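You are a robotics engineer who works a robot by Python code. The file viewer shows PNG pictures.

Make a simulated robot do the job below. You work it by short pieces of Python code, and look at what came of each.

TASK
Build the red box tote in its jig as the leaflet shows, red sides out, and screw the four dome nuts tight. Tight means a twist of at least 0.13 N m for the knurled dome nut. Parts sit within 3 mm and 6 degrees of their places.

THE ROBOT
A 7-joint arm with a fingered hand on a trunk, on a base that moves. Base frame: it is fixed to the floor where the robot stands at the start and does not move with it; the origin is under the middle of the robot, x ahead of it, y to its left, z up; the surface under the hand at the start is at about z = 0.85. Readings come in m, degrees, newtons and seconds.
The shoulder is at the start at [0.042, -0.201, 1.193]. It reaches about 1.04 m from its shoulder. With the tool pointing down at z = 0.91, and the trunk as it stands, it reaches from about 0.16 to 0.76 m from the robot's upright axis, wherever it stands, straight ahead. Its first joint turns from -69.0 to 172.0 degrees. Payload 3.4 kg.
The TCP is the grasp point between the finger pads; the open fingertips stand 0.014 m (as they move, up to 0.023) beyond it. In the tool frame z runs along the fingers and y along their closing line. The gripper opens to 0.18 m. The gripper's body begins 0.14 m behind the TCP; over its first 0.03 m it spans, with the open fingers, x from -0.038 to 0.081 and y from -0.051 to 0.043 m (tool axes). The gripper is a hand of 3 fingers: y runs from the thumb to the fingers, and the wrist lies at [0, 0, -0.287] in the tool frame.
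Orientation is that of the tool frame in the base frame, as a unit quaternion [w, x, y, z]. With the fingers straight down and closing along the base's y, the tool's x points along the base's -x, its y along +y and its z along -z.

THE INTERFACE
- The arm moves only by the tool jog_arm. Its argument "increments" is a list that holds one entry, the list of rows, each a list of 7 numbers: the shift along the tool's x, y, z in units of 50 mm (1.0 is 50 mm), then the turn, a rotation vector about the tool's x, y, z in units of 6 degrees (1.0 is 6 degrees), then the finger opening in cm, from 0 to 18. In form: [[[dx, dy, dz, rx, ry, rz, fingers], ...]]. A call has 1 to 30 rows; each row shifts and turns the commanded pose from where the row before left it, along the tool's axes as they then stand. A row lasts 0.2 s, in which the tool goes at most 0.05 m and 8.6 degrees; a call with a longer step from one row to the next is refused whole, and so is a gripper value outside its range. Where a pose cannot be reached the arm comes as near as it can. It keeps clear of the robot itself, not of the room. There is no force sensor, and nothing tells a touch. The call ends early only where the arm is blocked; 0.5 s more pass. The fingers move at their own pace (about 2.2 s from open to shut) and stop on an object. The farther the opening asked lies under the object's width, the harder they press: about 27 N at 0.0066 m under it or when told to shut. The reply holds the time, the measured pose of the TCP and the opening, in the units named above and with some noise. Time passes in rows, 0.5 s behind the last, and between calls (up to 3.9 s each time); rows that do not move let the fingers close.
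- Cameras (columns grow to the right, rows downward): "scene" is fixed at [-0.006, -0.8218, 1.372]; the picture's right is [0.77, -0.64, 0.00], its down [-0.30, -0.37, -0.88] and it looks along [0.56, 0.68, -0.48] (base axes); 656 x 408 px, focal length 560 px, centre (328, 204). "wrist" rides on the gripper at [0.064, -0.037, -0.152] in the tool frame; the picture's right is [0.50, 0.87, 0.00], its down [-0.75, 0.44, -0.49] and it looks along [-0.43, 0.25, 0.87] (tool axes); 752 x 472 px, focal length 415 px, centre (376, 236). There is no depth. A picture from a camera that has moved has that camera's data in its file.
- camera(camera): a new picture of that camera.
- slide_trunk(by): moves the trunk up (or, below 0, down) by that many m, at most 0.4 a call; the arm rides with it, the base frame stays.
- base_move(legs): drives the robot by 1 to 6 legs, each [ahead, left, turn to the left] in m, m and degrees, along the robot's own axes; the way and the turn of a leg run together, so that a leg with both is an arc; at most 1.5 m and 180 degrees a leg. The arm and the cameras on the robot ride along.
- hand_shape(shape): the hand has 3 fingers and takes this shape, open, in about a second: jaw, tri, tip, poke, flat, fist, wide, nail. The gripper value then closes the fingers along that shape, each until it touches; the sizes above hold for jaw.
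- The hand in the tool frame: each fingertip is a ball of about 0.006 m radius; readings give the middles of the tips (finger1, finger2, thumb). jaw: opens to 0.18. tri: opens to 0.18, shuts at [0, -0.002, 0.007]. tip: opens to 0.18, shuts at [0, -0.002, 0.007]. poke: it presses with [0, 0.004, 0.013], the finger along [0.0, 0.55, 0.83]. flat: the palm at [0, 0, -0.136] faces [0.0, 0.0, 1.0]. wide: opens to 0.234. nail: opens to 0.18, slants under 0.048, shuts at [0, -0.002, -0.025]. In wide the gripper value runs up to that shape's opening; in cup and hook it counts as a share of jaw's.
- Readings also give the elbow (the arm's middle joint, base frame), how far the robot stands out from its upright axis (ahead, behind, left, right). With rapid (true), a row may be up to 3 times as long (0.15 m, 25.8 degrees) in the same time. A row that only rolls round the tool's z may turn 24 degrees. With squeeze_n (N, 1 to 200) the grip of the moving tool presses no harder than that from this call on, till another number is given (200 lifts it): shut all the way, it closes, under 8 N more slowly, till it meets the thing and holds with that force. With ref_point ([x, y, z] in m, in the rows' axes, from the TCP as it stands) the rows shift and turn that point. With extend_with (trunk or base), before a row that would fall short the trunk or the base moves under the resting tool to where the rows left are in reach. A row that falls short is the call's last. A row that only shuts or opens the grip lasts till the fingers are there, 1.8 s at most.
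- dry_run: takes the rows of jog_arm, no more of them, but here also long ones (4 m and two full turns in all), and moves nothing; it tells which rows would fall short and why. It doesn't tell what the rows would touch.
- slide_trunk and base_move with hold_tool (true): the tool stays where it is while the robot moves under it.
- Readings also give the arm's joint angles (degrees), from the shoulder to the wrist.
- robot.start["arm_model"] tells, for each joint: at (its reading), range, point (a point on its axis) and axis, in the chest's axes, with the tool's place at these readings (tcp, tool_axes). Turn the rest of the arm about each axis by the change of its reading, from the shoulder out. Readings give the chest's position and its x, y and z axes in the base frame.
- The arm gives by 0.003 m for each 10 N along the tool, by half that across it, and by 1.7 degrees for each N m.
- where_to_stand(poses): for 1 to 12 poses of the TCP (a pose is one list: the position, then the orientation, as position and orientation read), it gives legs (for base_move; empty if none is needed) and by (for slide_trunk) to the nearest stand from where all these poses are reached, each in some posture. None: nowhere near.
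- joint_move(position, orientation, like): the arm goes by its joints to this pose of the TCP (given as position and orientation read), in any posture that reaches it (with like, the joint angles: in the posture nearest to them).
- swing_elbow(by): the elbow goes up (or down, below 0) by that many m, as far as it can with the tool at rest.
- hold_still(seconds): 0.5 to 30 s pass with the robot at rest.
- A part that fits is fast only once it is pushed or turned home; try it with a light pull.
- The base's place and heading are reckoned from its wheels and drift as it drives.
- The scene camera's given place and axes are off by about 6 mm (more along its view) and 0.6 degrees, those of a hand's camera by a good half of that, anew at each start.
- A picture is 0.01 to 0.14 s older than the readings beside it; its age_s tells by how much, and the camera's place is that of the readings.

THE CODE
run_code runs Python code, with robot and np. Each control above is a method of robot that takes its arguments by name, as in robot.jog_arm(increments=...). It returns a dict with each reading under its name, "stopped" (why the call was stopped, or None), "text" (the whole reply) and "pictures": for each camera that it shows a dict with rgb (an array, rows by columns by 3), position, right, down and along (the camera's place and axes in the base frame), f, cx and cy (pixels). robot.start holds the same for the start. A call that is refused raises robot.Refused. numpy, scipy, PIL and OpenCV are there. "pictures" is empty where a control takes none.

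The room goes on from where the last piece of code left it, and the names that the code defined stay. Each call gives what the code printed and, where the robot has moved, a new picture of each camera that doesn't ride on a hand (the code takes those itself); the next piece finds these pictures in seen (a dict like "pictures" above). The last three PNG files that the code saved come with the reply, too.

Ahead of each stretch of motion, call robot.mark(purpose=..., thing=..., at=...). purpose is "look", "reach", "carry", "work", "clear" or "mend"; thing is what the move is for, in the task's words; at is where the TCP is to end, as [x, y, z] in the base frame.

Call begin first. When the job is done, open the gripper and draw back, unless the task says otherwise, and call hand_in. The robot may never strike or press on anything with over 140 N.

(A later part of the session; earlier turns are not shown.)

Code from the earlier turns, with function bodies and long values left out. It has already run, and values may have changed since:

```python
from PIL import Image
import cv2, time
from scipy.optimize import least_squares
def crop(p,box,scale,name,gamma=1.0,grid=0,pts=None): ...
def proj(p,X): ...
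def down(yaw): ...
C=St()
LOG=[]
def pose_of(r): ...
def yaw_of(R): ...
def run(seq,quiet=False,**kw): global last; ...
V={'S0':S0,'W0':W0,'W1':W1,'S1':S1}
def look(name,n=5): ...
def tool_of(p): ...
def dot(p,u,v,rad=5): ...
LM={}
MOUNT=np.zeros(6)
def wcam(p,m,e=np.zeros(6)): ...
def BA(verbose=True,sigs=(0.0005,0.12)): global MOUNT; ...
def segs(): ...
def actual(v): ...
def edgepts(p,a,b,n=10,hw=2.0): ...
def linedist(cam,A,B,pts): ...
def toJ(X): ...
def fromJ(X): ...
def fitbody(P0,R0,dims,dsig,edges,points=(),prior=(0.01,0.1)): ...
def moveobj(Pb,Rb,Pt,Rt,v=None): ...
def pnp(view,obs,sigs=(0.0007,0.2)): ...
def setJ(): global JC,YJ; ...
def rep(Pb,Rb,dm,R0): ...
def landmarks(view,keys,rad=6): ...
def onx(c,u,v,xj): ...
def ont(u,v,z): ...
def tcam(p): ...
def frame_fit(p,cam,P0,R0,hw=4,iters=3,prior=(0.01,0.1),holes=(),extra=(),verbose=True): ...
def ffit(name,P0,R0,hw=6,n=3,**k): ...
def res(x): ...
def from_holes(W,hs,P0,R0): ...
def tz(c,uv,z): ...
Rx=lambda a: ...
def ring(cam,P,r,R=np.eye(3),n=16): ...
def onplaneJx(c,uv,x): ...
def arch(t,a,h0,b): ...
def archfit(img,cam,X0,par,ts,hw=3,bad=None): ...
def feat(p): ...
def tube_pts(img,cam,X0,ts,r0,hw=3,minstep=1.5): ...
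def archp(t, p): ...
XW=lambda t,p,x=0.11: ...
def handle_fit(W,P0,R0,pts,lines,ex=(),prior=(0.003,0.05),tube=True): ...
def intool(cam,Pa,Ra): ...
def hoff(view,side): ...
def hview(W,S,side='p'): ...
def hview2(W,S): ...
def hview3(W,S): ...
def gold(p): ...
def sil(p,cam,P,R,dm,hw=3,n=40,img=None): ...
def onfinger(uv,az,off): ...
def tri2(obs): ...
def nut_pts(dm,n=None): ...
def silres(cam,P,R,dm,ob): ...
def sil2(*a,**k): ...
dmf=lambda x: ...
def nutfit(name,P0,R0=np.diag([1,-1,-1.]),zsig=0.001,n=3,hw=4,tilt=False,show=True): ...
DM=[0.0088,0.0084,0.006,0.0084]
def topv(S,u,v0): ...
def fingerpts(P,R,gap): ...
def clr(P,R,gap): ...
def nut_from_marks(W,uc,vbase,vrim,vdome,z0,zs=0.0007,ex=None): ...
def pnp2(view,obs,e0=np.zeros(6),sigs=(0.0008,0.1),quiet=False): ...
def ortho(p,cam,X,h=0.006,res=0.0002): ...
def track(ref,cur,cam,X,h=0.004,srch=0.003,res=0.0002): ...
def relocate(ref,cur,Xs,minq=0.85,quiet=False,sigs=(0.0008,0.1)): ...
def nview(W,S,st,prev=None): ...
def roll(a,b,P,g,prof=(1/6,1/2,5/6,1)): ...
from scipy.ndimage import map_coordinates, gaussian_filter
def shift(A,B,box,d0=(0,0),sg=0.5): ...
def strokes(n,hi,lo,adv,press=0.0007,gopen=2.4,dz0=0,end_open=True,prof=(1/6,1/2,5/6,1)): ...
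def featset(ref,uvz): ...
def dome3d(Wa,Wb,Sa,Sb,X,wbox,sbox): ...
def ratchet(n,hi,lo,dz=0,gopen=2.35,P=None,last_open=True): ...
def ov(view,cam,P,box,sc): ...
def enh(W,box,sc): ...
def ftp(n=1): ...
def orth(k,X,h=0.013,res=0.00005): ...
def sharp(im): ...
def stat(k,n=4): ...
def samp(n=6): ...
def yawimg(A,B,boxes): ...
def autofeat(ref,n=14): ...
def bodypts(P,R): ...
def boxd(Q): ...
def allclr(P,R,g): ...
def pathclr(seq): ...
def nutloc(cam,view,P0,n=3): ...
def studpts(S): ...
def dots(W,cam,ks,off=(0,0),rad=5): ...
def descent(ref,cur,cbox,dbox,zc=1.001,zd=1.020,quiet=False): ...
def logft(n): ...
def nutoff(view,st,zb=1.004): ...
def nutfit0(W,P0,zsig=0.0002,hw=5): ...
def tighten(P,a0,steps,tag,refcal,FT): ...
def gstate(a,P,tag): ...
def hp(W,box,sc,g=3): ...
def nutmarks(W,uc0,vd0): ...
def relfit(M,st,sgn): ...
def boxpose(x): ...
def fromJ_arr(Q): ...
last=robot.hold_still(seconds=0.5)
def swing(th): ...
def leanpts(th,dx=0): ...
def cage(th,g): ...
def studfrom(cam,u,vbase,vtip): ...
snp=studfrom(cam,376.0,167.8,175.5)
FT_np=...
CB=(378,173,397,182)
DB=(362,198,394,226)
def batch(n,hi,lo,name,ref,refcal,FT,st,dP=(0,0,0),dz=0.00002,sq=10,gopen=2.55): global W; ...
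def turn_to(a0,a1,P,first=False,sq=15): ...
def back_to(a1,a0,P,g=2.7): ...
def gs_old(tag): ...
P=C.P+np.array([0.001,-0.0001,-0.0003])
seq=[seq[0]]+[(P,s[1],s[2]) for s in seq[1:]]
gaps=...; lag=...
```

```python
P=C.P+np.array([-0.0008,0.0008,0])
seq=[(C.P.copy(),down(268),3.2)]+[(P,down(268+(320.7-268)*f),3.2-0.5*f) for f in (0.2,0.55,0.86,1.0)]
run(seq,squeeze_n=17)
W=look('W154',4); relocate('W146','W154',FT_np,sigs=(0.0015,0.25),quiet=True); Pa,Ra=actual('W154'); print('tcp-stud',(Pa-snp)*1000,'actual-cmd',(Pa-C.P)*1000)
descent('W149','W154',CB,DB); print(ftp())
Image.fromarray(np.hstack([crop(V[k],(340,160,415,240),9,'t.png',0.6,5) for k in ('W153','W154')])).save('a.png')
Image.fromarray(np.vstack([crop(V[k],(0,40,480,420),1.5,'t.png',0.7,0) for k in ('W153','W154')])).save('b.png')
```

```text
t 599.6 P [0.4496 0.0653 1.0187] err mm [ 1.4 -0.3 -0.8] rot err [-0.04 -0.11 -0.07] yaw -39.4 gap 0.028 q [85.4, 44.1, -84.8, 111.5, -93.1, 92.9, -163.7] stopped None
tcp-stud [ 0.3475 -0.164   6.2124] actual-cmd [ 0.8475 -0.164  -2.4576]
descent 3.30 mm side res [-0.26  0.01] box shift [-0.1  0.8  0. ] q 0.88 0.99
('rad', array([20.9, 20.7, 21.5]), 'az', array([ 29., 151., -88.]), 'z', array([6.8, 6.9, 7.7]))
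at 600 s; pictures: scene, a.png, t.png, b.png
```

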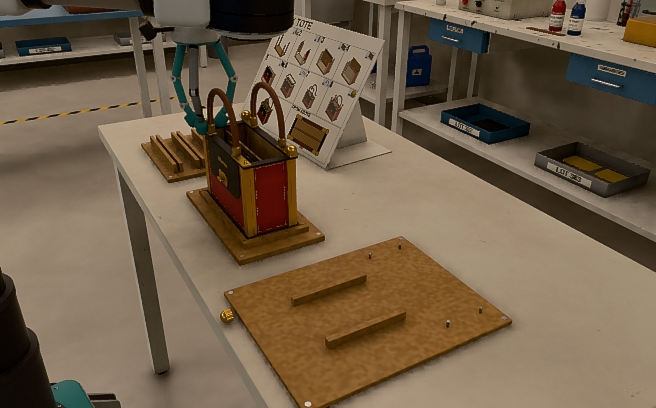

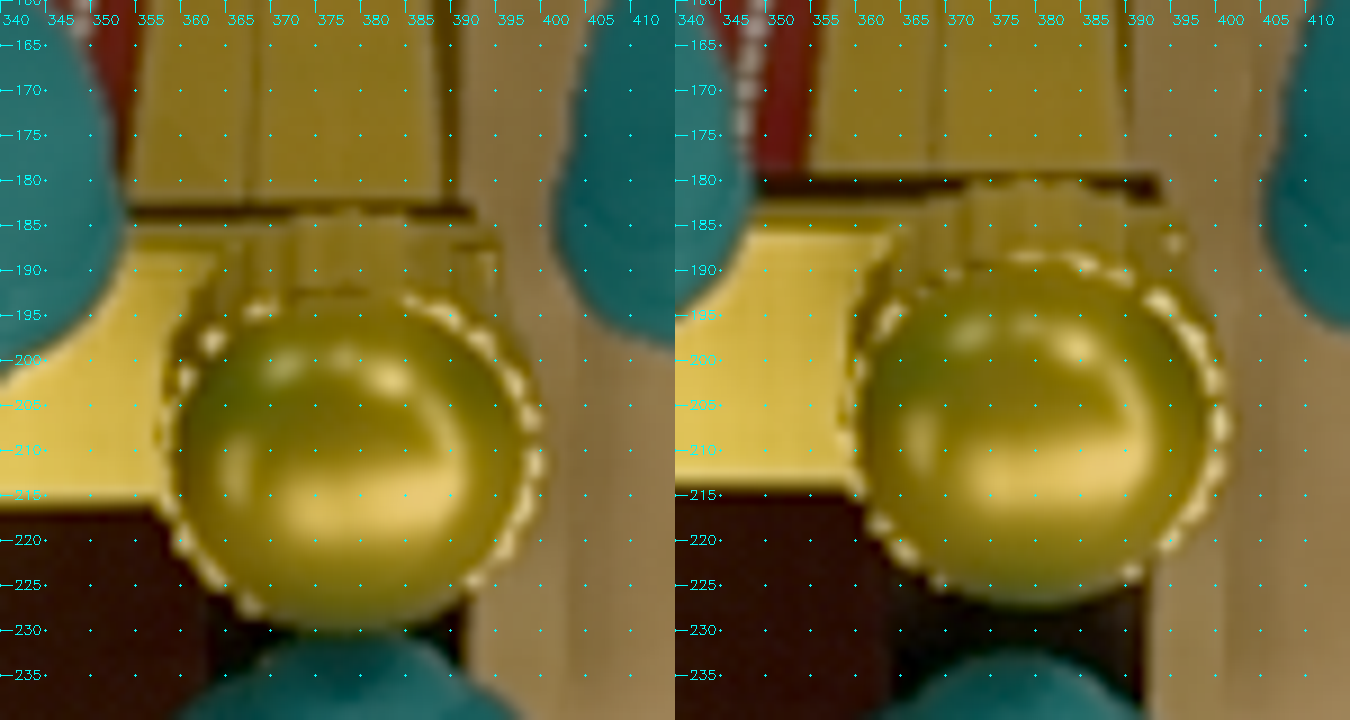

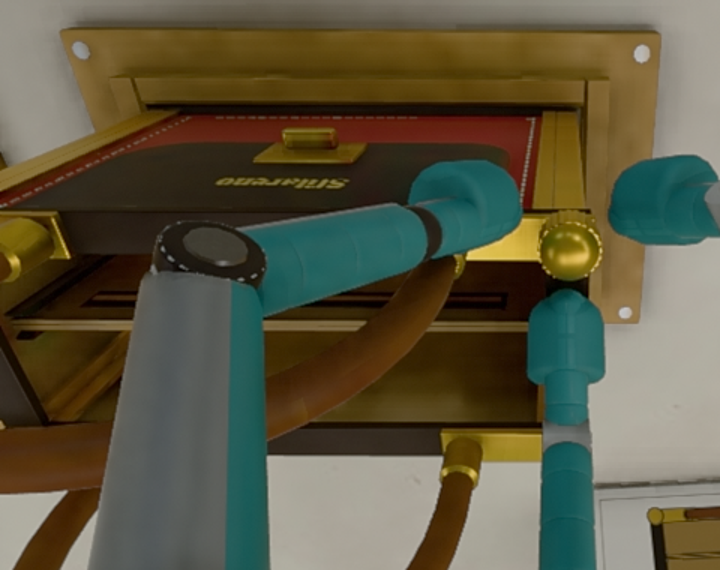

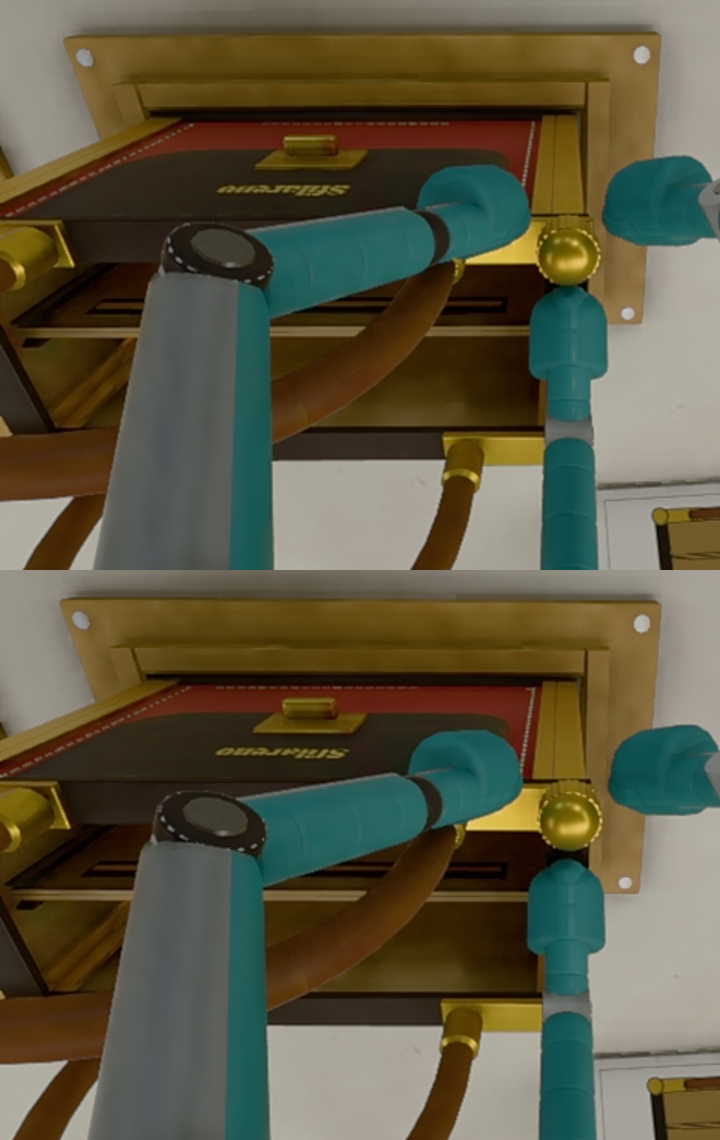

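```python
rows=[]
for i,(P_,R_,g_,r) in enumerate(LOG):
    if P_[2]>1.01 and P_[2]<1.03 and g_<1.6 and r['clock']>250:
        a=yaw_of(R_); ft=np.array(r['fingertips'])*1000
        A=np.c_[2*ft[:,:2],np.ones(3)]; s=np.linalg.solve(A,(ft[:,:2]**2).sum(1)); Rc=np.sqrt(s[2]+s[0]**2+s[1]**2)
        lag=(yaw_of(pose_of(r)[1])-a+180)%360-180
        latl=[ft[k,:2]@[-np.sin(np.radians(z)),np.cos(np.radians(z))] for k,z in enumerate((30,150,-90))]
        rad=[ft[k,:2]@[np.cos(np.radians(z)),np.sin(np.radians(z))] for k,z in enumerate((30,150,-90))]
        print(i,r['clock'],'g',round(g_,2),'z',round(P_[2]*1000,1),'psi',round(a,1),'lag %.2f'%lag,'R %.1f'%Rc,'c',s[:2].round(1),'side',np.round(latl[:2],1),'rad',np.round(rad,1),'z',ft[:,2].round(0),'j7',round((r['joint angles'][6]+a)%360,1),'err',((np.array(r['position'])-P_)*1000).round(1))
```

```text
112 266.3 g 0 z 1019.1 psi 79.0 lag -0.03 R 13.0 c [-1.6 -0.4] side [-0.5 -3.2] rad [11.3 13.5 13.3] z [7. 7. 7.] j7 125.4 err [-0.8  0.7 -0.8]
113 278.4 g 0 z 1018.8 psi 79.0 lag -0.03 R 12.8 c [-2.5  0.1] side [-2.4 -3.1] rad [10.  14.3 12.4] z [8. 8. 6.] j7 125.2 err [-0.2 -1.  -0.2]
119 307.8 g 0 z 1020.9 psi 80.0 lag 0.07 R 12.5 c [-0.6  1.4] side [-1.1 -4. ] rad [12.4 13.3 11.1] z [7. 7. 5.] j7 125.2 err [ 0.6  0.3 -1. ]
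121 321.1 g 0 z 1020.8 psi 80.0 lag 0.07 R 12.8 c [-0.5  0.7] side [-1.2 -3.9] rad [12.6 13.1 12. ] z [7. 7. 7.] j7 125.2 err [-0.1  0.  -1.1]
123 334.3 g 0 z 1020.6 psi 80.0 lag -0.18 R 9.5 c [0.6 0.7] side [-1.6  0. ] rad [10.2  9.2  8.7] z [6. 6. 4.] j7 125.8 err [2.1 0.8 0.1]
125 347.6 g 0 z 1020.3 psi 80.0 lag -0.25 R 9.7 c [-5.2 -0.8] side [-2.2 -5.6] rad [3.8 7.9 8.5] z [5. 5. 5.] j7 125.6 err [ 0.2 -1.8 -1.5]
127 360.9 g 0 z 1020.1 psi 80.0 lag -0.18 R 10.2 c [ 1.6 -1.6] side [ 5.4 -2.3] rad [ 7.5  7.7 11.7] z [6. 5. 6.] j7 125.6 err [-0.4  0.  -0.9]
130 370.0 g 0 z 1017.8 psi 126.0 lag -0.15 R 11.9 c [-0.7  0.2] side [1.  1.3] rad [11.3 12.5 11.7] z [7. 7. 8.] j7 125.5 err [2.  1.5 0.4]
131 371.0 g 0 z 1017.8 psi 118.0 lag -0.36 R 12.4 c [0.7 2.5] side [-0.6 -0.4] rad [14.  12.8  9.9] z [7. 7. 6.] j7 126.0 err [ 0.8  1.7 -0.1]
132 372.0 g 0 z 1017.8 psi 110.0 lag 0.27 R 12.0 c [0.2 2.1] side [-1.3 -1.5] rad [12.8 12.9  9.9] z [7. 8. 6.] j7 125.4 err [0.7 1.9 0. ]
133 372.8 g 0 z 1017.8 psi 102.0 lag 0.09 R 11.5 c [0.7 2. ] side [-1.3 -3.5] rad [12.8 11.8  9.5] z [7. 7. 6.] j7 125.4 err [0.4 1.5 0.3]
134 373.7 g 0 z 1017.8 psi 94.0 lag 0.37 R 12.1 c [-0.1  2.6] side [-1.3 -4. ] rad [12.8 13.3  9.5] z [7. 8. 6.] j7 125.1 err [1.5 1.2 0.3]
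137 380.5 g 0 z 1017.8 psi 127.0 lag 0.02 R 15.0 c [1.3 2.5] side [-0.4  6.5] rad [17.2 12.  12.4] z [6. 9. 8.] j7 125.0 err [1.3 2.9 1.1]
138 381.5 g 0 z 1017.8 psi 119.0 lag 0.59 R 9.1 c [0.1 1.9] side [-2.2  1. ] rad [9.2 9.6 7.2] z [5. 7. 5.] j7 124.8 err [2.2 1.1 1. ]
139 382.3 g 0 z 1017.8 psi 111.0 lag 0.76 R 9.6 c [0.8 2.3] side [-3.4  0.9] rad [10.1  9.5  7.2] z [5. 7. 5.] j7 124.7 err [1.8 1.6 1.1]
140 383.2 g 0 z 1017.8 psi 103.0 lag 0.40 R 9.9 c [2.3 2.2] side [-5.5 -2.3] rad [10.8  9.   7.2] z [5. 7. 5.] j7 124.8 err [1.3 2.3 1. ]
141 384.1 g 0 z 1017.8 psi 95.0 lag 0.59 R 9.8 c [3.2 1.8] side [-6.4 -6.8] rad [11.2  7.3  7.2] z [5. 7. 5.] j7 125.0 err [1.  2.7 0.9]
148 396.5 g 0 z 1028.0 psi -157.0 lag -0.27 R 12.6 c [-0.3  2.7] side [ 1.2 -0.8] rad [13.6 14.2  9.9] z [7. 7. 7.] j7 145.4 err [ 1.3  1.8 -0.8]
149 397.2 g 0 z 1024.6 psi -157.0 lag -0.16 R 13.0 c [-0.3  1.9] side [1.2 0.7] rad [13.6 13.9 11.1] z [7. 7. 7.] j7 145.4 err [ 1.5  1.7 -0.7]
151 407.4 g 0 z 1021.7 psi 140.0 lag -0.19 R 10.4 c [-1.4  0.4] side [-0.6 -0. ] rad [ 9.2 11.8  9.9] z [6. 6. 6.] j7 145.0 err [ 1.7  2.  -0.4]
153 420.6 g 0 z 1021.6 psi 140.0 lag -0.08 R 11.0 c [ 1.9 -0.3] side [0.9 0.5] rad [12.3  9.1 11.1] z [8. 6. 7.] j7 144.8 err [ 0.3  1.9 -0.4]
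155 433.9 g 0 z 1019.5 psi 147.1 lag -0.45 R 5.7 c [1.7 1.3] side [ 2.3 -4.4] rad [-3.2  4.3  4.2] z [3. 3. 4.] j7 144.9 err [ 5.2 -1.4  2.1]
159 444.6 g 0 z 1017.3 psi 180.0 lag 0.00 R 12.8 c [-0.3  0.7] side [-0.2  0.4] rad [12.8 13.4 12.1] z [8. 7. 6.] j7 144.9 err [1.2 0.8 0.6]
160 445.6 g 0 z 1017.3 psi 172.0 lag 0.20 R 74.1 c [-40.5  56.9] side [-4.2  8.6] rad [ 1.  -0.3  5.1] z [2. 1. 3.] j7 144.7 err [2.8 6.5 0.4]
162 449.1 g 0 z 1017.3 psi 178.0 lag 0.17 R 12.6 c [-0.9 -0.6] side [ 1.7 -0.8] rad [11.5 13.  13.2] z [6. 5. 6.] j7 145.0 err [ 2.7 -0.2  0.4]
163 450.1 g 0 z 1017.3 psi 170.0 lag 0.02 R 12.1 c [-0.6 -1.1] side [-0.5 -2.9] rad [11.1 11.4 13.2] z [6. 5. 6.] j7 145.2 err [ 2.2 -0.4  0.3]
164 451.2 g 0 z 1017.3 psi 162.0 lag 0.05 R 11.4 c [-0.1 -1.8] side [-1.4 -0.7] rad [10.5 10.3 13.2] z [6. 5. 6.] j7 145.1 err [ 2.6 -0.3  0.3]
165 452.1 g 0 z 1017.3 psi 154.0 lag 0.23 R 11.6 c [-0.3 -1.6] side [-1.4 -0.6] rad [10.5 10.8 13.2] z [6. 7. 6.] j7 145.0 err [ 3.  -0.2  0.3]
166 453.1 g 0 z 1017.3 psi 146.0 lag 0.54 R 11.9 c [-1.8 -1.1] side [-2.5  0.7] rad [ 9.5 12.9 12.9] z [6. 6. 6.] j7 144.6 err [ 3.2 -0.4  0.5]
169 457.7 g 0 z 1017.3 psi -179.0 lag -0.20 R 12.0 c [-0.1 -0.4] side [-0.6 -1.1] rad [11.7 11.7 12.4] z [7. 7. 6.] j7 145.2 err [ 1.5  1.5 -0.1]
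170 458.5 g 0 z 1017.3 psi 177.0 lag 0.14 R 12.4 c [-0.9  0. ] side [-0.6 -1.9] rad [11.7 13.  12.4] z [7. 7. 6.] j7 144.9 err [ 1.8  1.3 -0.2]
171 459.5 g 0 z 1017.3 psi 173.0 lag 0.46 R 10.7 c [-2.6 -2. ] side [-0.8 -0. ] rad [ 7.5 11.6 12.4] z [6. 6. 6.] j7 144.5 err [0.7 4.6 0.1]
172 460.6 g 0 z 1017.3 psi 169.0 lag 0.10 R 11.1 c [-0.7 -1.3] side [-2.5 -0.8] rad [ 9.7 10.8 12.4] z [5. 5. 6.] j7 144.7 err [ 0.4  4.1 -0.1]
173 461.4 g 0 z 1017.3 psi 165.0 lag 0.52 R 13.0 c [-8.9  2. ] side [ 2.8 14.9] rad [5.8 4.2 6.9] z [5. 2. 4.] j7 144.2 err [2.3 6.1 0.8]
180 490.5 g 1.2 z 1017.5 psi -179.0 lag 0.26 R 9.4 c [ 2.2 -0.3] side [1.5 4.5] rad [10.7  5.7  9.5] z [5. 4. 3.] j7 144.9 err [ 0.1  1.6 -0.9]
181 491.4 g 1.2 z 1018.1 psi 175.0 lag 0.41 R 9.3 c [ 2.5 -0.5] side [-1.   3.1] rad [11.2  6.   9.5] z [6. 4. 3.] j7 144.8 err [ 0.8  0.7 -1.5]
182 492.3 g 1.2 z 1018.1 psi 169.0 lag 0.44 R 8.4 c [ 2.5 -0.2] side [-1.3  2.7] rad [10.5  5.3  8.3] z [6. 4. 2.] j7 144.6 err [ 2.3  1.1 -0.4]
183 493.3 g 1.2 z 1018.1 psi 163.0 lag 0.56 R 9.0 c [3.  0.3] side [-1.8  2.2] rad [11.8  5.6  8.3] z [6. 4. 2.] j7 144.4 err [ 2.3  1.5 -0.2]
184 494.4 g 1.2 z 1018.1 psi 157.0 lag 0.04 R 20.9 c [-6.6 -7.5] side [10.6 10.8] rad [-25.2 -18.9 -12.5] z [-11.  -8.  -4.] j7 144.6 err [ 2.8 -0.1  0.1]
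192 512.6 g 0 z 1028.5 psi -39.0 lag -0.04 R 12.7 c [-0.1  1.7] side [ 0.9 -2. ] rad [13.4 13.6 11. ] z [7. 7. 7.] j7 157.7 err [ 0.3 -0.2  0.1]
193 513.2 g 0 z 1024.2 psi -39.0 lag -0.04 R 12.4 c [0.2 1.4] side [ 0.9 -0.8] rad [13.4 13.  11. ] z [7. 7. 7.] j7 157.5 err [0.3 0.9 0.2]
195 523.5 g 0 z 1020.9 psi -100.1 lag 0.13 R 12.7 c [-1.7 -0.9] side [ 0.2 -2.7] rad [10.8 13.  13.4] z [7. 6. 7.] j7 156.8 err [ 2.2  1.6 -1.9]
198 542.4 g 0 z 1020.6 psi -100.1 lag 0.21 R 13.0 c [-0.5 -1.3] side [-1.  -1.6] rad [11.9 12.4 14.3] z [6. 7. 6.] j7 156.9 err [ 1.9  0.8 -1.7]
200 555.6 g 0 z 1020.3 psi -100.1 lag 0.13 R 13.5 c [-0.9 -0.6] side [-1.3 -3.4] rad [12.4 13.3 14.1] z [7. 6. 7.] j7 156.8 err [ 0.5  2.3 -2.8]
202 564.1 g 0 z 1020.2 psi -100.1 lag 0.29 R 13.0 c [-0.3 -1.6] side [-2.1 -2.4] rad [12.  11.9 14.6] z [6. 6. 6.] j7 156.7 err [ 2.7  0.9 -0.7]
205 582.8 g 0 z 1019.8 psi -96.2 lag 0.07 R 12.5 c [-0.7 -1.1] side [-1.9 -2.5] rad [11.3 11.9 13.6] z [7. 8. 6.] j7 157.0 err [ 3.3  0.4 -1.4]
207 588.9 g 0 z 1019.8 psi -68.0 lag 0.18 R 11.7 c [-1.1 -0.1] side [-0.7 -2.1] rad [10.7 12.3 11.8] z [7. 6. 6.] j7 156.8 err [ 0.8  1.2 -1.7]
208 589.9 g 0 z 1019.8 psi -94.0 lag 0.27 R 11.5 c [-0.8 -0.3] side [-0.7 -2.9] rad [10.7 11.5 11.8] z [7. 6. 6.] j7 156.6 err [ 1.3  0.8 -1.6]
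209 594.8 g 0 z 1019.5 psi -64.0 lag 0.15 R 11.9 c [ 3.  -0.7] side [-3.2  2.1] rad [14.1  8.5 12.1] z [6. 7. 5.] j7 156.7 err [ 1.3 -0.4 -1.1]
210 595.8 g 0 z 1019.5 psi -78.0 lag 0.34 R 11.7 c [ 3.4 -0.2] side [-6.2 -2.7] rad [13.7  8.6 11.6] z [6. 7. 6.] j7 156.6 err [ 1.1 -0.7 -1.3]
211 596.9 g 0 z 1019.5 psi -92.0 lag 0.38 R 18.0 c [11.8 -1.7] side [ 9.5 -1.6] rad [ 3.   6.7 14.9] z [2. 7. 6.] j7 156.7 err [ 2.8 -1.4 -1.4]
at 600 s; pictures: none, as the robot has not moved
```

```python
def gstate(a,P,tag,n=6):
    Wk=look(tag,n); ft=np.array(last['fingertips'])*1000
    A=np.c_[2*ft[:,:2],np.ones(3)]; s=np.linalg.solve(A,(ft[:,:2]**2).sum(1)); Rc=np.sqrt(s[2]+s[0]**2+s[1]**2)
    lag=(yaw_of(pose_of(last)[1])-a+180)%360-180; lag2=(yaw_of(tool_of(Wk)[1])-a+180)%360-180
    az=np.degrees(np.arctan2(ft[:,1]-s[1],ft[:,0]-s[0]))%360
    gaps=np.array([(az[1]-az[0])%360,(az[2]-az[1])%360,(az[0]-az[2])%360])
    latl=np.array([ft[i,:2]@[-np.sin(np.radians(z)),np.cos(np.radians(z))] for i,z in enumerate((30,150,-90))])
    err=((np.array(last['position'])-P)*1000)
    print('psi',a,'lag',round(lag,2),round(lag2,2),'err',err.round(1),'R',round(Rc,1),'centre',s[:2].round(1),'gaps',gaps.round(0),'side',np.round(latl,1),'z',ft[:,2],'j7+psi',round((last['joint angles'][6]+a)%360,1))
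    return dict(R=Rc,gaps=gaps,lag=0.5*(lag+lag2),lag2=lag2,side=latl,c=s[:2],err=err)
P=C.P+np.array([-0.0014,0.0006,-0.0004])
run([(C.P+(P-C.P)*0.6,down(312),2.6),(P,down(306),2.4),(P,down(306),0),(P,down(302),0),(P,down(299),0)],quiet=True,squeeze_n=25)
s=gstate(299,P,'G3f'); tags=['G3f']
for a,t in ((293,'G3g'),(288,'G3h')):
    if s['lag']>0.55 or s['gaps'].max()>150 or s['side'].min()<-5 or np.abs(s['err'][:2]).max()>4: break
    run([(P,down(a+2.5),0),(P,down(a),0)],quiet=True,squeeze_n=25); s=gstate(a,P,t); tags.append(t)
Image.fromarray(np.hstack([crop(V[k],(340,160,415,240),6,'t.png',0.6,5) for k in tags])).save('a.png')
```

```text
psi 299 lag 0.17 0.09 err [ 1.   0.4 -2.8] R 9.2 centre [-2.2  0.9] gaps [133. 146.  82.] side [-1.5 -1.2  0.4] z [5.9 6.3 4.6] j7+psi 157.1
psi 293 lag 0.0 -0.02 err [ 1.   1.8 -1.2] R 8.6 centre [-1.3  2.4] gaps [148. 141.  71.] side [-3.5 -4.1 -1. ] z [5.7 6.2 4.3] j7+psi 157.2
psi 288 lag 0.07 0.12 err [ 0.7  1.8 -1.3] R 8.5 centre [-1.6  2.3] gaps [152. 144.  64.] side [-3.9 -4.1 -1. ] z [4.6 6.2 4.3] j7+psi 157.1
at 604 s; pictures: scene, t.png, a.png
```

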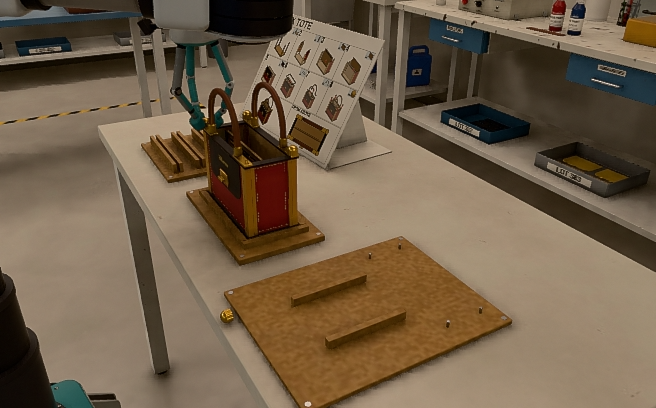

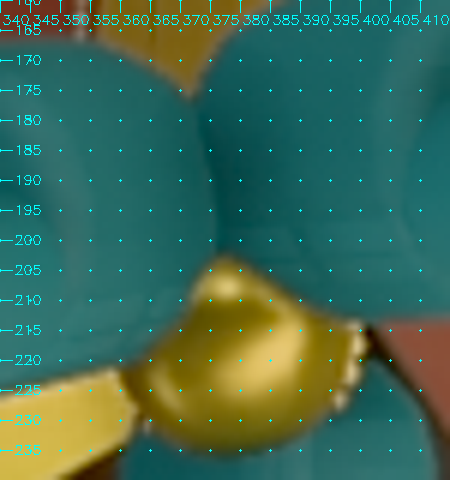

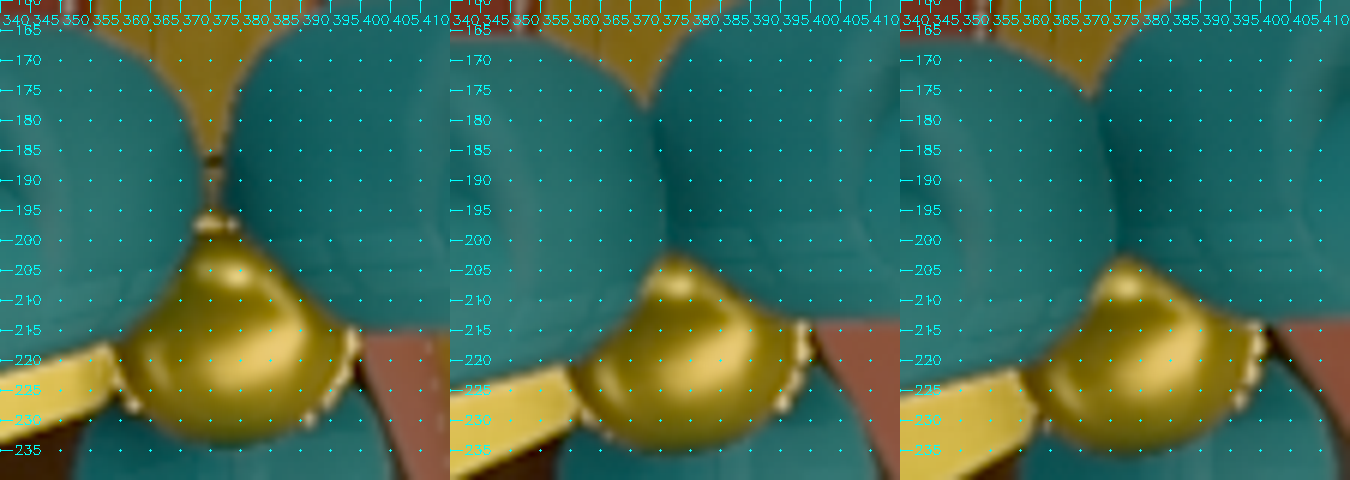

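```python
Image.fromarray(np.hstack([crop(V[k],(375,205,405,240),15,'t.png',0.6,5) for k in tags])).save('a.png')
Image.fromarray(np.vstack([crop(V[k],(0,20,480,400),1.5,'t.png',0.7,0) for k in ('G3f','G3h')])).save('b.png')
```

```text
at 604 s; pictures: a.png, t.png, b.png
```

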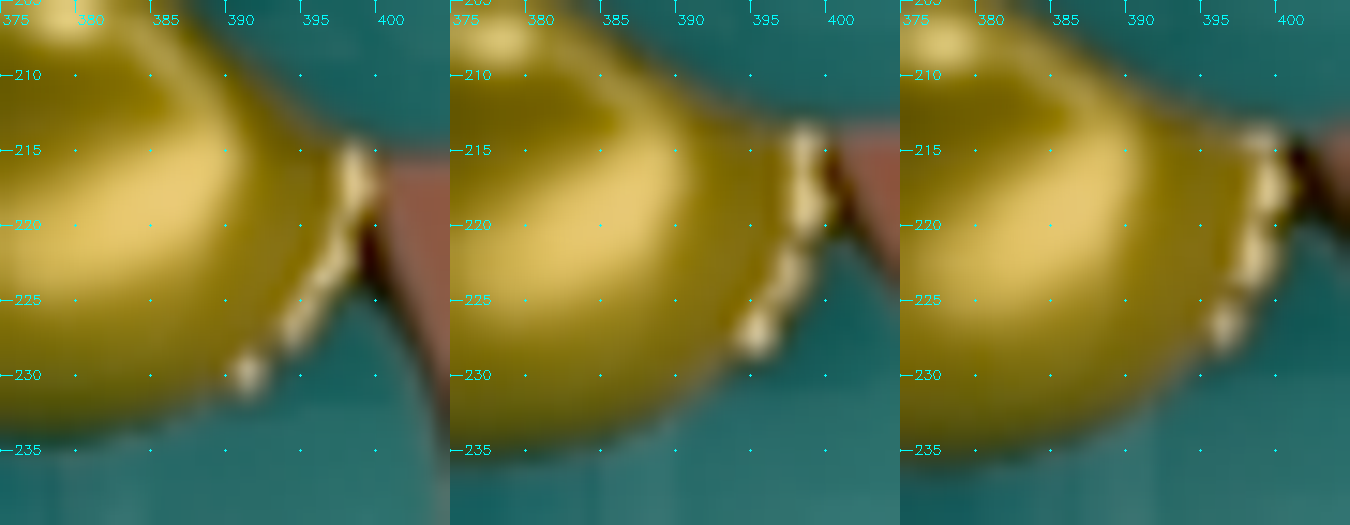

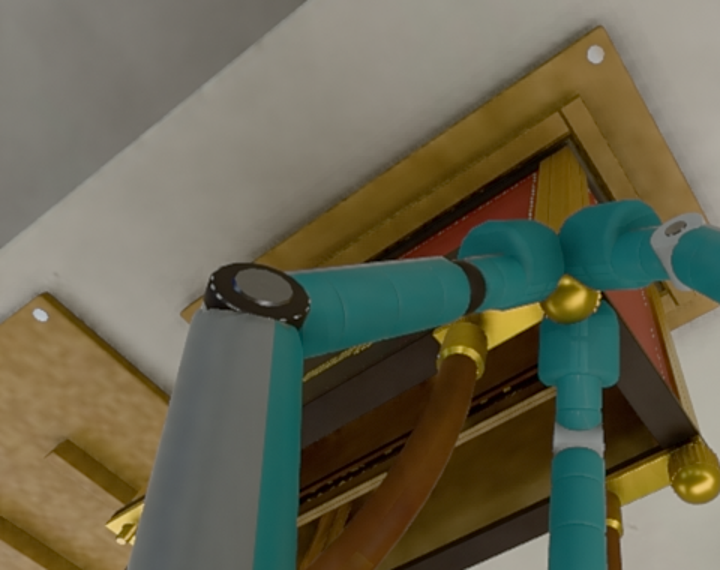

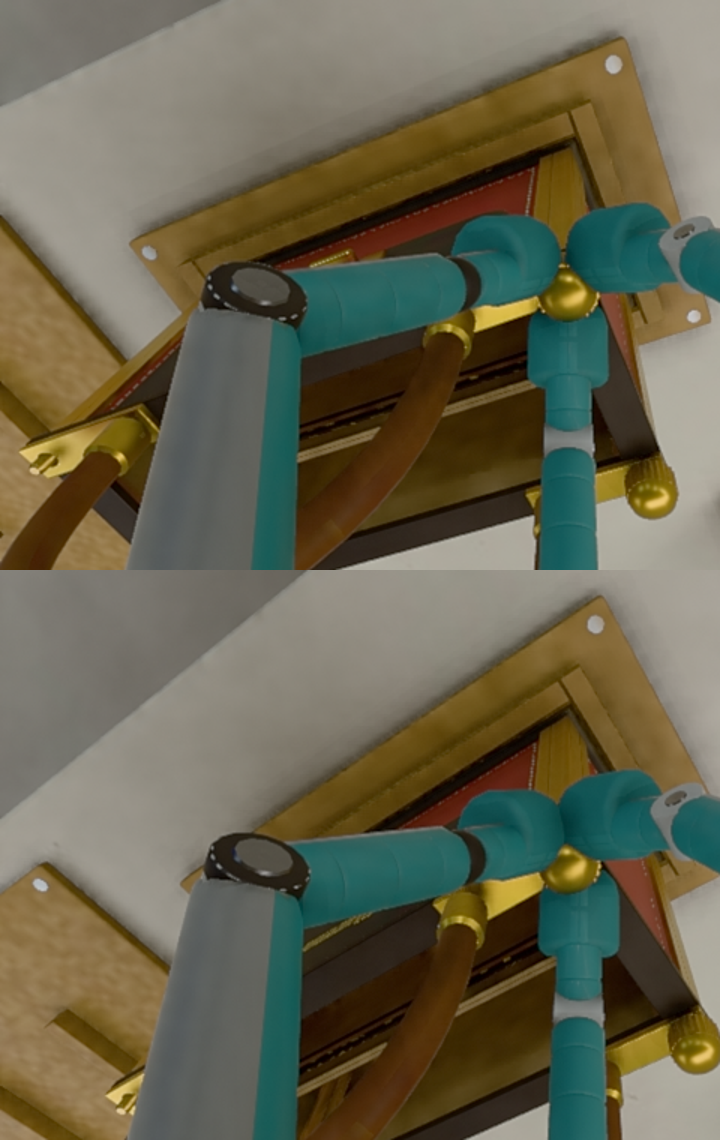

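```python
def campose(k,keys=('jig_np','jig_nn','jig_pp','board_np')):
    W=V[k]; cam=wcam(W,MOUNT); ob=[]
    for kk in keys:
        u,v=proj(cam,LM[kk])
        if 10<u<742 and 10<v<462:
            uv=np.array(dot(W,u,v,7)); px=W['rgb'][int(uv[1]),int(uv[0])]
            if px[2]>0.8*px[0] and px[0]>90: ob.append((kk,uv,0.3))
    c=pnp2(k,ob,sigs=(0.002,0.3),quiet=True); Pa,Ra=actual(k); return c,Pa,Ra,[o[0] for o in ob]
NUV={'G3a':(376.5,229.8),'G3b':(376,229.3),'G3c':(380.5,225),'G3d':(380,223.7),'G3f':(376.8,234.3),'G3g':(377,236),'G3h':(378,236.4),'W153':(379,230.2),'W154':(380.3,227.4)}
for k,(uc,vd) in NUV.items():
    c,Pa,Ra,ks=campose(k)
    def f(x):
        U=proj(c,np.r_[x,1.0045]+nut_pts(DM)); return [(U[:,0].min()+U[:,0].max())/2-uc,U[:,1].max()-vd]
    x=least_squares(f,snp[:2],x_scale=0.001,max_nfev=10).x
    print(k,len(ks),'tcp-cmd',((Pa-V[k]['cmd'][0])*1000).round(1),'tcp-snp',((Pa-snp)*1000).round(1),'nut-snp',((x-snp[:2])*1000).round(1),'nut in tool',((Ra.T@(np.r_[x,Pa[2]]-Pa))[:2]*1000).round(1),'yawlag',round((yaw_of(Ra)-yaw_of(V[k]['cmd'][1])+180)%360-180,2))
```

```text
G3a 3 tcp-cmd [ 0.3  0.9 -2.7] tcp-snp [-0.4  0.2  6.2] nut-snp [ 0.1 -0.8] nut in tool [-1.2  0.1] yawlag 0.06
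G3b 3 tcp-cmd [ 0.4  0.1 -3.3] tcp-snp [-0.3 -0.6  5.6] nut-snp [-0.7 -1.3] nut in tool [-0.8 -0.3] yawlag 0.5
G3c 3 tcp-cmd [ 0.7 -0.5 -2.4] tcp-snp [ 1.  -1.3  6.3] nut-snp [0.7 0.4] nut in tool [1.6 0.5] yawlag 0.3
G3d 2 tcp-cmd [ 1.1 -0.6 -1.3] tcp-snp [ 1.4 -1.4  7.3] nut-snp [1.3 0.2] nut in tool [1.6 0.2] yawlag 0.34
G3f 3 tcp-cmd [ 0.   0.1 -2.7] tcp-snp [-1.9  0.7  5.6] nut-snp [ 0.5 -1.2] nut in tool [-2.7  1.2] yawlag 0.27
G3g 3 tcp-cmd [ 0.9  0.6 -2.7] tcp-snp [-1.   1.2  5.6] nut-snp [ 1.9 -1.3] nut in tool [-3.4  1.7] yawlag 0.23
G3h 3 tcp-cmd [ 2.1  1.4 -3.8] tcp-snp [0.2 2.  4.5] nut-snp [ 2.8 -0.2] nut in tool [-2.9  1.8] yawlag 0.04
W153 3 tcp-cmd [ 0.1 -0.1 -2.6] tcp-snp [-0.6 -0.8  6.4] nut-snp [ 0.9 -0.5] nut in tool [-0.9  1.2] yawlag 0.14
W154 3 tcp-cmd [ 0.4 -0.5 -2.9] tcp-snp [-0.1 -0.5  5.8] nut-snp [-0.2  0.6] nut in tool [0.8 0.8] yawlag -0.13
at 604 s; pictures: none, as the robot has not moved
```

```python
P=np.r_[snp[:2]+np.array([-0.0011,-0.0004]),C.P[2]]
run([(C.P.copy(),down(288),3.1),((C.P+P)/2,down(295),3.0),(P,down(303),2.7),(P,down(306),2.6)],squeeze_n=25)
W=look('W155',5); c,Pa,Ra,ks=campose('W155'); print(ks,'tcp-snp',(Pa-snp)*1000, ftp())
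crop(W,(340,160,415,240),9,'a.png',0.6,5);
```

```text
t 606.5 P [0.4485 0.0648 1.0187] err mm [ 0.9 -0.4 -0.4] rot err [ 0.2 -0.1 -0.1] yaw -54.1 gap 0.0258 q [84.5, 44.2, -83.7, 111.7, -93.5, 93.5, -149.0] stopped None
['jig_np', 'jig_nn', 'jig_pp'] tcp-snp [-0.8303 -0.991   6.2941] ('rad', array([20.4, 20. , 19.6]), 'az', array([ 32., 148., -89.]), 'z', array([7.5, 8.1, 7.4]))
at 607 s; pictures: scene, a.png
```

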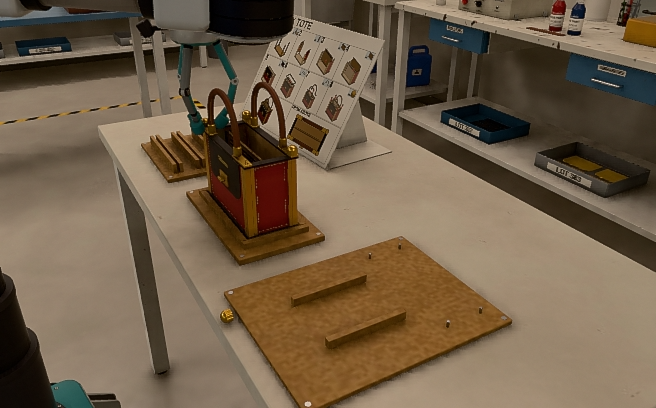

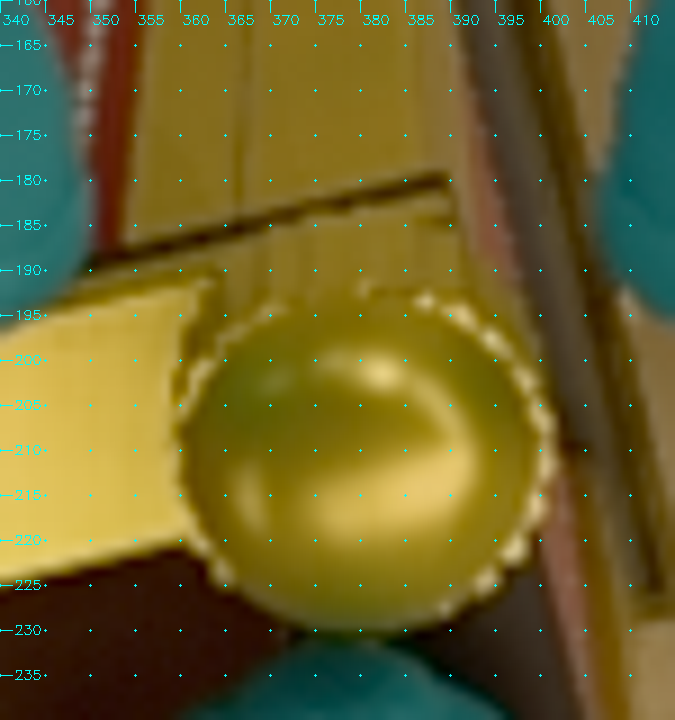

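```python
P=C.P+np.array([0.0008,-0.0005,0])
run([(P,down(306),2.6),(P,down(306),0),(P,down(303),0),(P,down(300),0)],quiet=True,squeeze_n=22)
s=gstate(300,P,'G3i'); tags=['G3i']
for a,t in ((294,'G3j'),(288,'G3k'),(283,'G3l')):
    if s['lag']>0.55 or s['gaps'].max()>150 or s['gaps'].min()<75 or s['side'].min()<-4.8 or np.abs(s['err'][:2]).max()>4: break
    run([(P,down(a+2.5),0),(P,down(a),0)],quiet=True,squeeze_n=22); s=gstate(a,P,t); tags.append(t)
Image.fromarray(np.hstack([crop(V[k],(345,165,410,240),5.5,'t.png',0.6,5) for k in tags])).save('a.png')
```

```text
psi 300 lag -0.0 -0.02 err [ 1.6 -0.3 -0.3] R 9.7 centre [-0.8  1.2] gaps [142. 123.  95.] side [-2.2 -0.7 -0.2] z [5.  6.7 6.2] j7+psi 156.9
psi 294 lag -0.17 -0.07 err [ 0.1 -1.3 -2. ] R 8.7 centre [0.8 2.3] gaps [171. 109.  80.] side [-4.5 -1.5  0.1] z [5.3 5.2 4.3] j7+psi 157.0
at 609 s; pictures: scene, t.png, a.png
```

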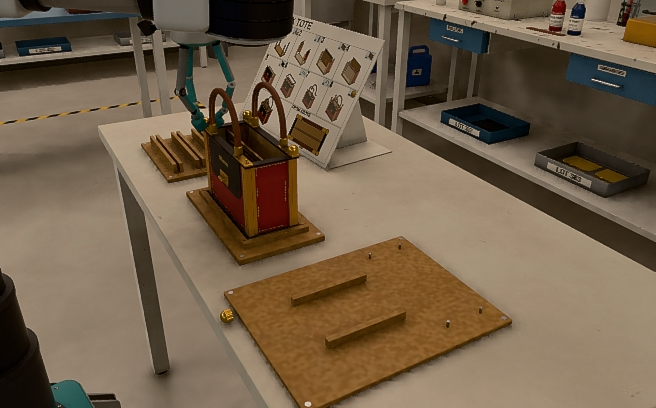

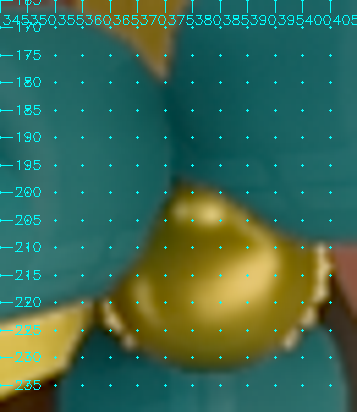

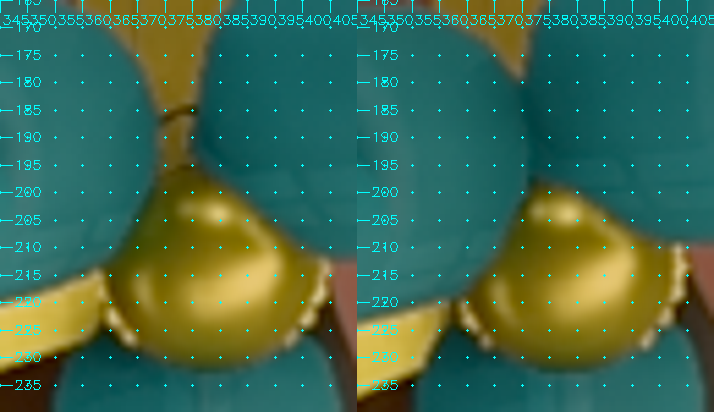

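```python
print(DM)
NUV.update({'W155':(380.3,230.5),'G3i':(379.3,232),'G3j':(379.3,232.3),'W152':(378,229.6),'W151':(378,229.7),'W149':(378,231.3)})
def rimwrap(k,zr=0.0092,zb=1.0045):
    c=wcam(V[k],MOUNT); uc,vd=NUV[k]
    def f(x):
        U=proj(c,np.r_[x,zb]+nut_pts(DM)); return [(U[:,0].min()+U[:,0].max())/2-uc,U[:,1].max()-vd]
    x=least_squares(f,snp[:2],x_scale=0.001,max_nfev=10).x
    th=np.radians(np.arange(0,360,0.5)); rr=np.linspace(0.0070,0.0098,24)
    X=np.stack([x[0]+rr[:,None]*np.cos(th),x[1]+rr[:,None]*np.sin(th),np.full((24,720),zb+zr)],-1).reshape(-1,3)
    U=proj(c,X); im=np.stack([map_coordinates(V[k]['rgb'][...,j],[U[:,1]-0.5,U[:,0]-0.5],order=3) for j in range(3)],-1).reshape(24,720,3)
    return im
ks=['W152','W153','G3a','G3b','G3c','G3d','W154','G3f','G3g','G3h','W155','G3i','G3j']
ims=[]
for k in ks:
    im=cv2.resize((np.clip(rimwrap(k)/255,0,1)**0.7*255).astype(np.uint8),(1440,60),interpolation=cv2.INTER_CUBIC); cv2.putText(im,k,(2,14),0,0.5,(255,255,255),1); ims.append(im)
A=np.vstack(ims)
for d in range(0,360,15): A[:,d*4:d*4+1][::6]=(0,255,255)
Image.fromarray(A).save('a.png')
```

```text
[0.0088, 0.0084, 0.006, 0.0084]
at 609 s; pictures: a.png
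```

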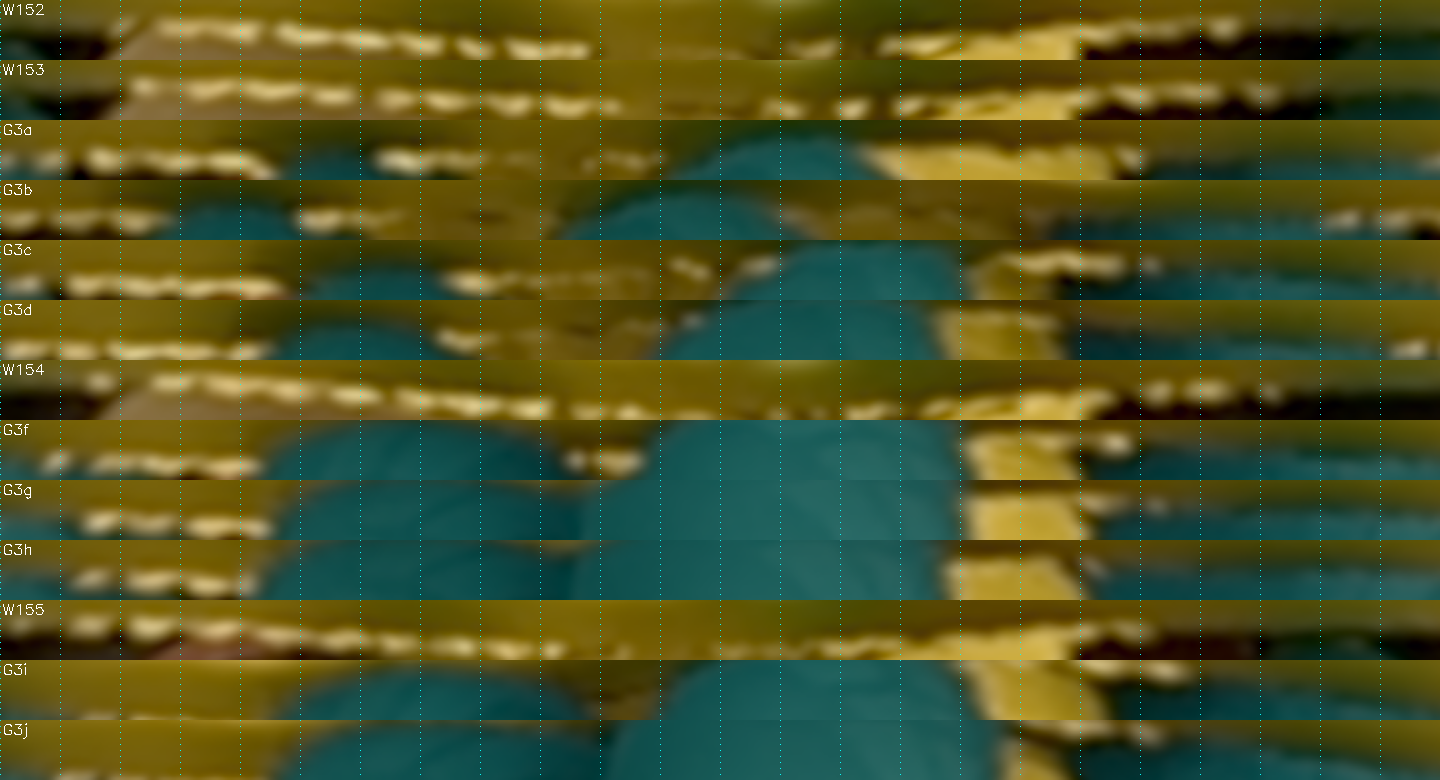

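```python
for k in ['W149','W150','W151','W152','W153','W154','W155']:
    print(k, round((yaw_of(tool_of(V[k])[1])-yaw_of(V[k]['cmd'][1])+180)%360-180,2), V[k]['read']['joint angles'][6]+yaw_of(V[k]['cmd'][1])%360)
print([ (LOG[i][3]['finger_gap']) for i in range(-10,0)])
P0=C.P.copy(); P=P0+np.array([0.0004,0.0006,-0.0003])
run([(P0,down(294),3.1),((P0+P)/2,down(301),3.0),(P,down(309),2.7),(P,down(312),2.6)],squeeze_n=12)
W=look('W156',6); c,Pa,Ra,ks=campose('W156'); print(ks,'tcp-snp',(Pa-snp)*1000, ftp(), round((yaw_of(tool_of(W)[1])-312+180)%360-180,2))
crop(W,(340,160,415,240),9,'a.png',0.6,5);
```

```text
W149 0.13 157.12000000000003
W150 -0.11 156.84
W151 0.05 156.94
W152 -0.02 156.94
W153 0.11 156.82
W154 0.06 157.0
W155 -0.13 157.0
[0.0182, 0.0174, 0.0168, 0.028, 0.0115, 0.0115, 0.0115, 0.0258, 0.0116, 0.0116]
t 611.6 P [0.4506 0.0661 1.0185] err mm [ 1.8  0.8 -0.3] rot err [ 0.1  -0.05  0.1 ] yaw -47.9 gap 0.0264 q [85.1, 44.1, -84.5, 111.4, -93.2, 93.0, -155.2] stopped None
['jig_np', 'jig_nn', 'jig_pp'] tcp-snp [ 0.4645 -0.0982  6.1303] ('rad', array([21.7, 19.4, 22.2]), 'az', array([ 29., 150., -92.]), 'z', array([7.6, 6.9, 7.7])) 0.11
at 612 s; pictures: scene, a.png
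```

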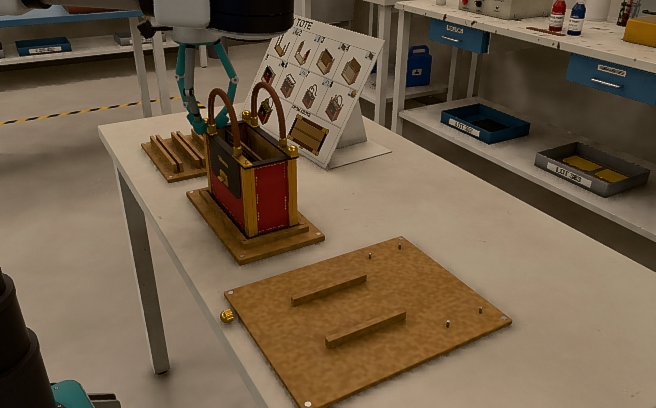

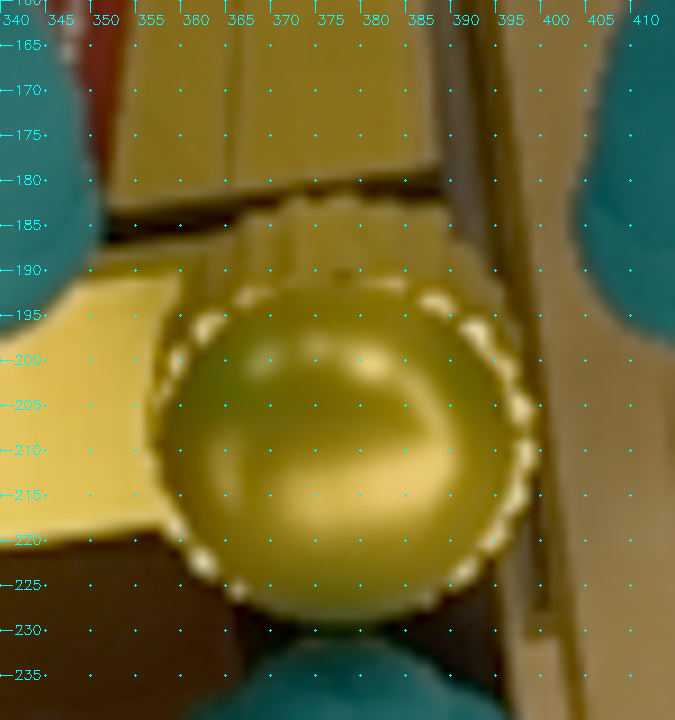

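```python
def tstroke(a0,steps,sq,pre,P=None,first=True):
    P=C.P.copy() if P is None else P; tags=[]; a=a0
    for i,b in enumerate(steps):
        run(turn_to(a,b,P,first and i==0),quiet=True,squeeze_n=sq); a=b
        t=pre+str(i); s=gstate(b,P,t); tags.append(t)
        if s['lag']>0.6 or s['gaps'].max()>155 or s['gaps'].min()<75 or s['side'].min()<-5.2 or np.abs(s['err'][:2]).max()>4: break
    Image.fromarray(np.hstack([crop(V[k],(345,165,410,240),5,'t.png',0.6,5) for k in tags])).save('a.png')
    return s,a
s,a=tstroke(312,[301,291,281,271],12,'G4')
```

```text
psi 301 lag -0.08 -0.09 err [ 0.2  0.9 -0.5] R 12.6 centre [-0.2  1.2] gaps [138. 115. 106.] side [-2.   0.  -0.3] z [6.5 6.5 7.2] j7+psi 157.0
psi 291 lag 0.19 0.12 err [ 0.1  1.1 -0.4] R 12.2 centre [-0.3  0.8] gaps [127. 119. 115.] side [-0.4 -0.3 -0.3] z [7.3 5.5 7.2] j7+psi 156.7
psi 281 lag 0.45 0.44 err [-0.3  1.1 -0.3] R 12.0 centre [0.2 2.3] gaps [136. 115. 110.] side [ 0.2 -0.6  0.6] z [7.1 6.9 6.2] j7+psi 156.6
psi 271 lag -0.03 0.07 err [0.3 1.  0. ] R 11.6 centre [0.3 3.2] gaps [133. 119. 109.] side [ 0.2 -2.9  0.1] z [7.1 6.9 5.4] j7+psi 156.7
at 617 s; pictures: scene, t.png, a.png
```

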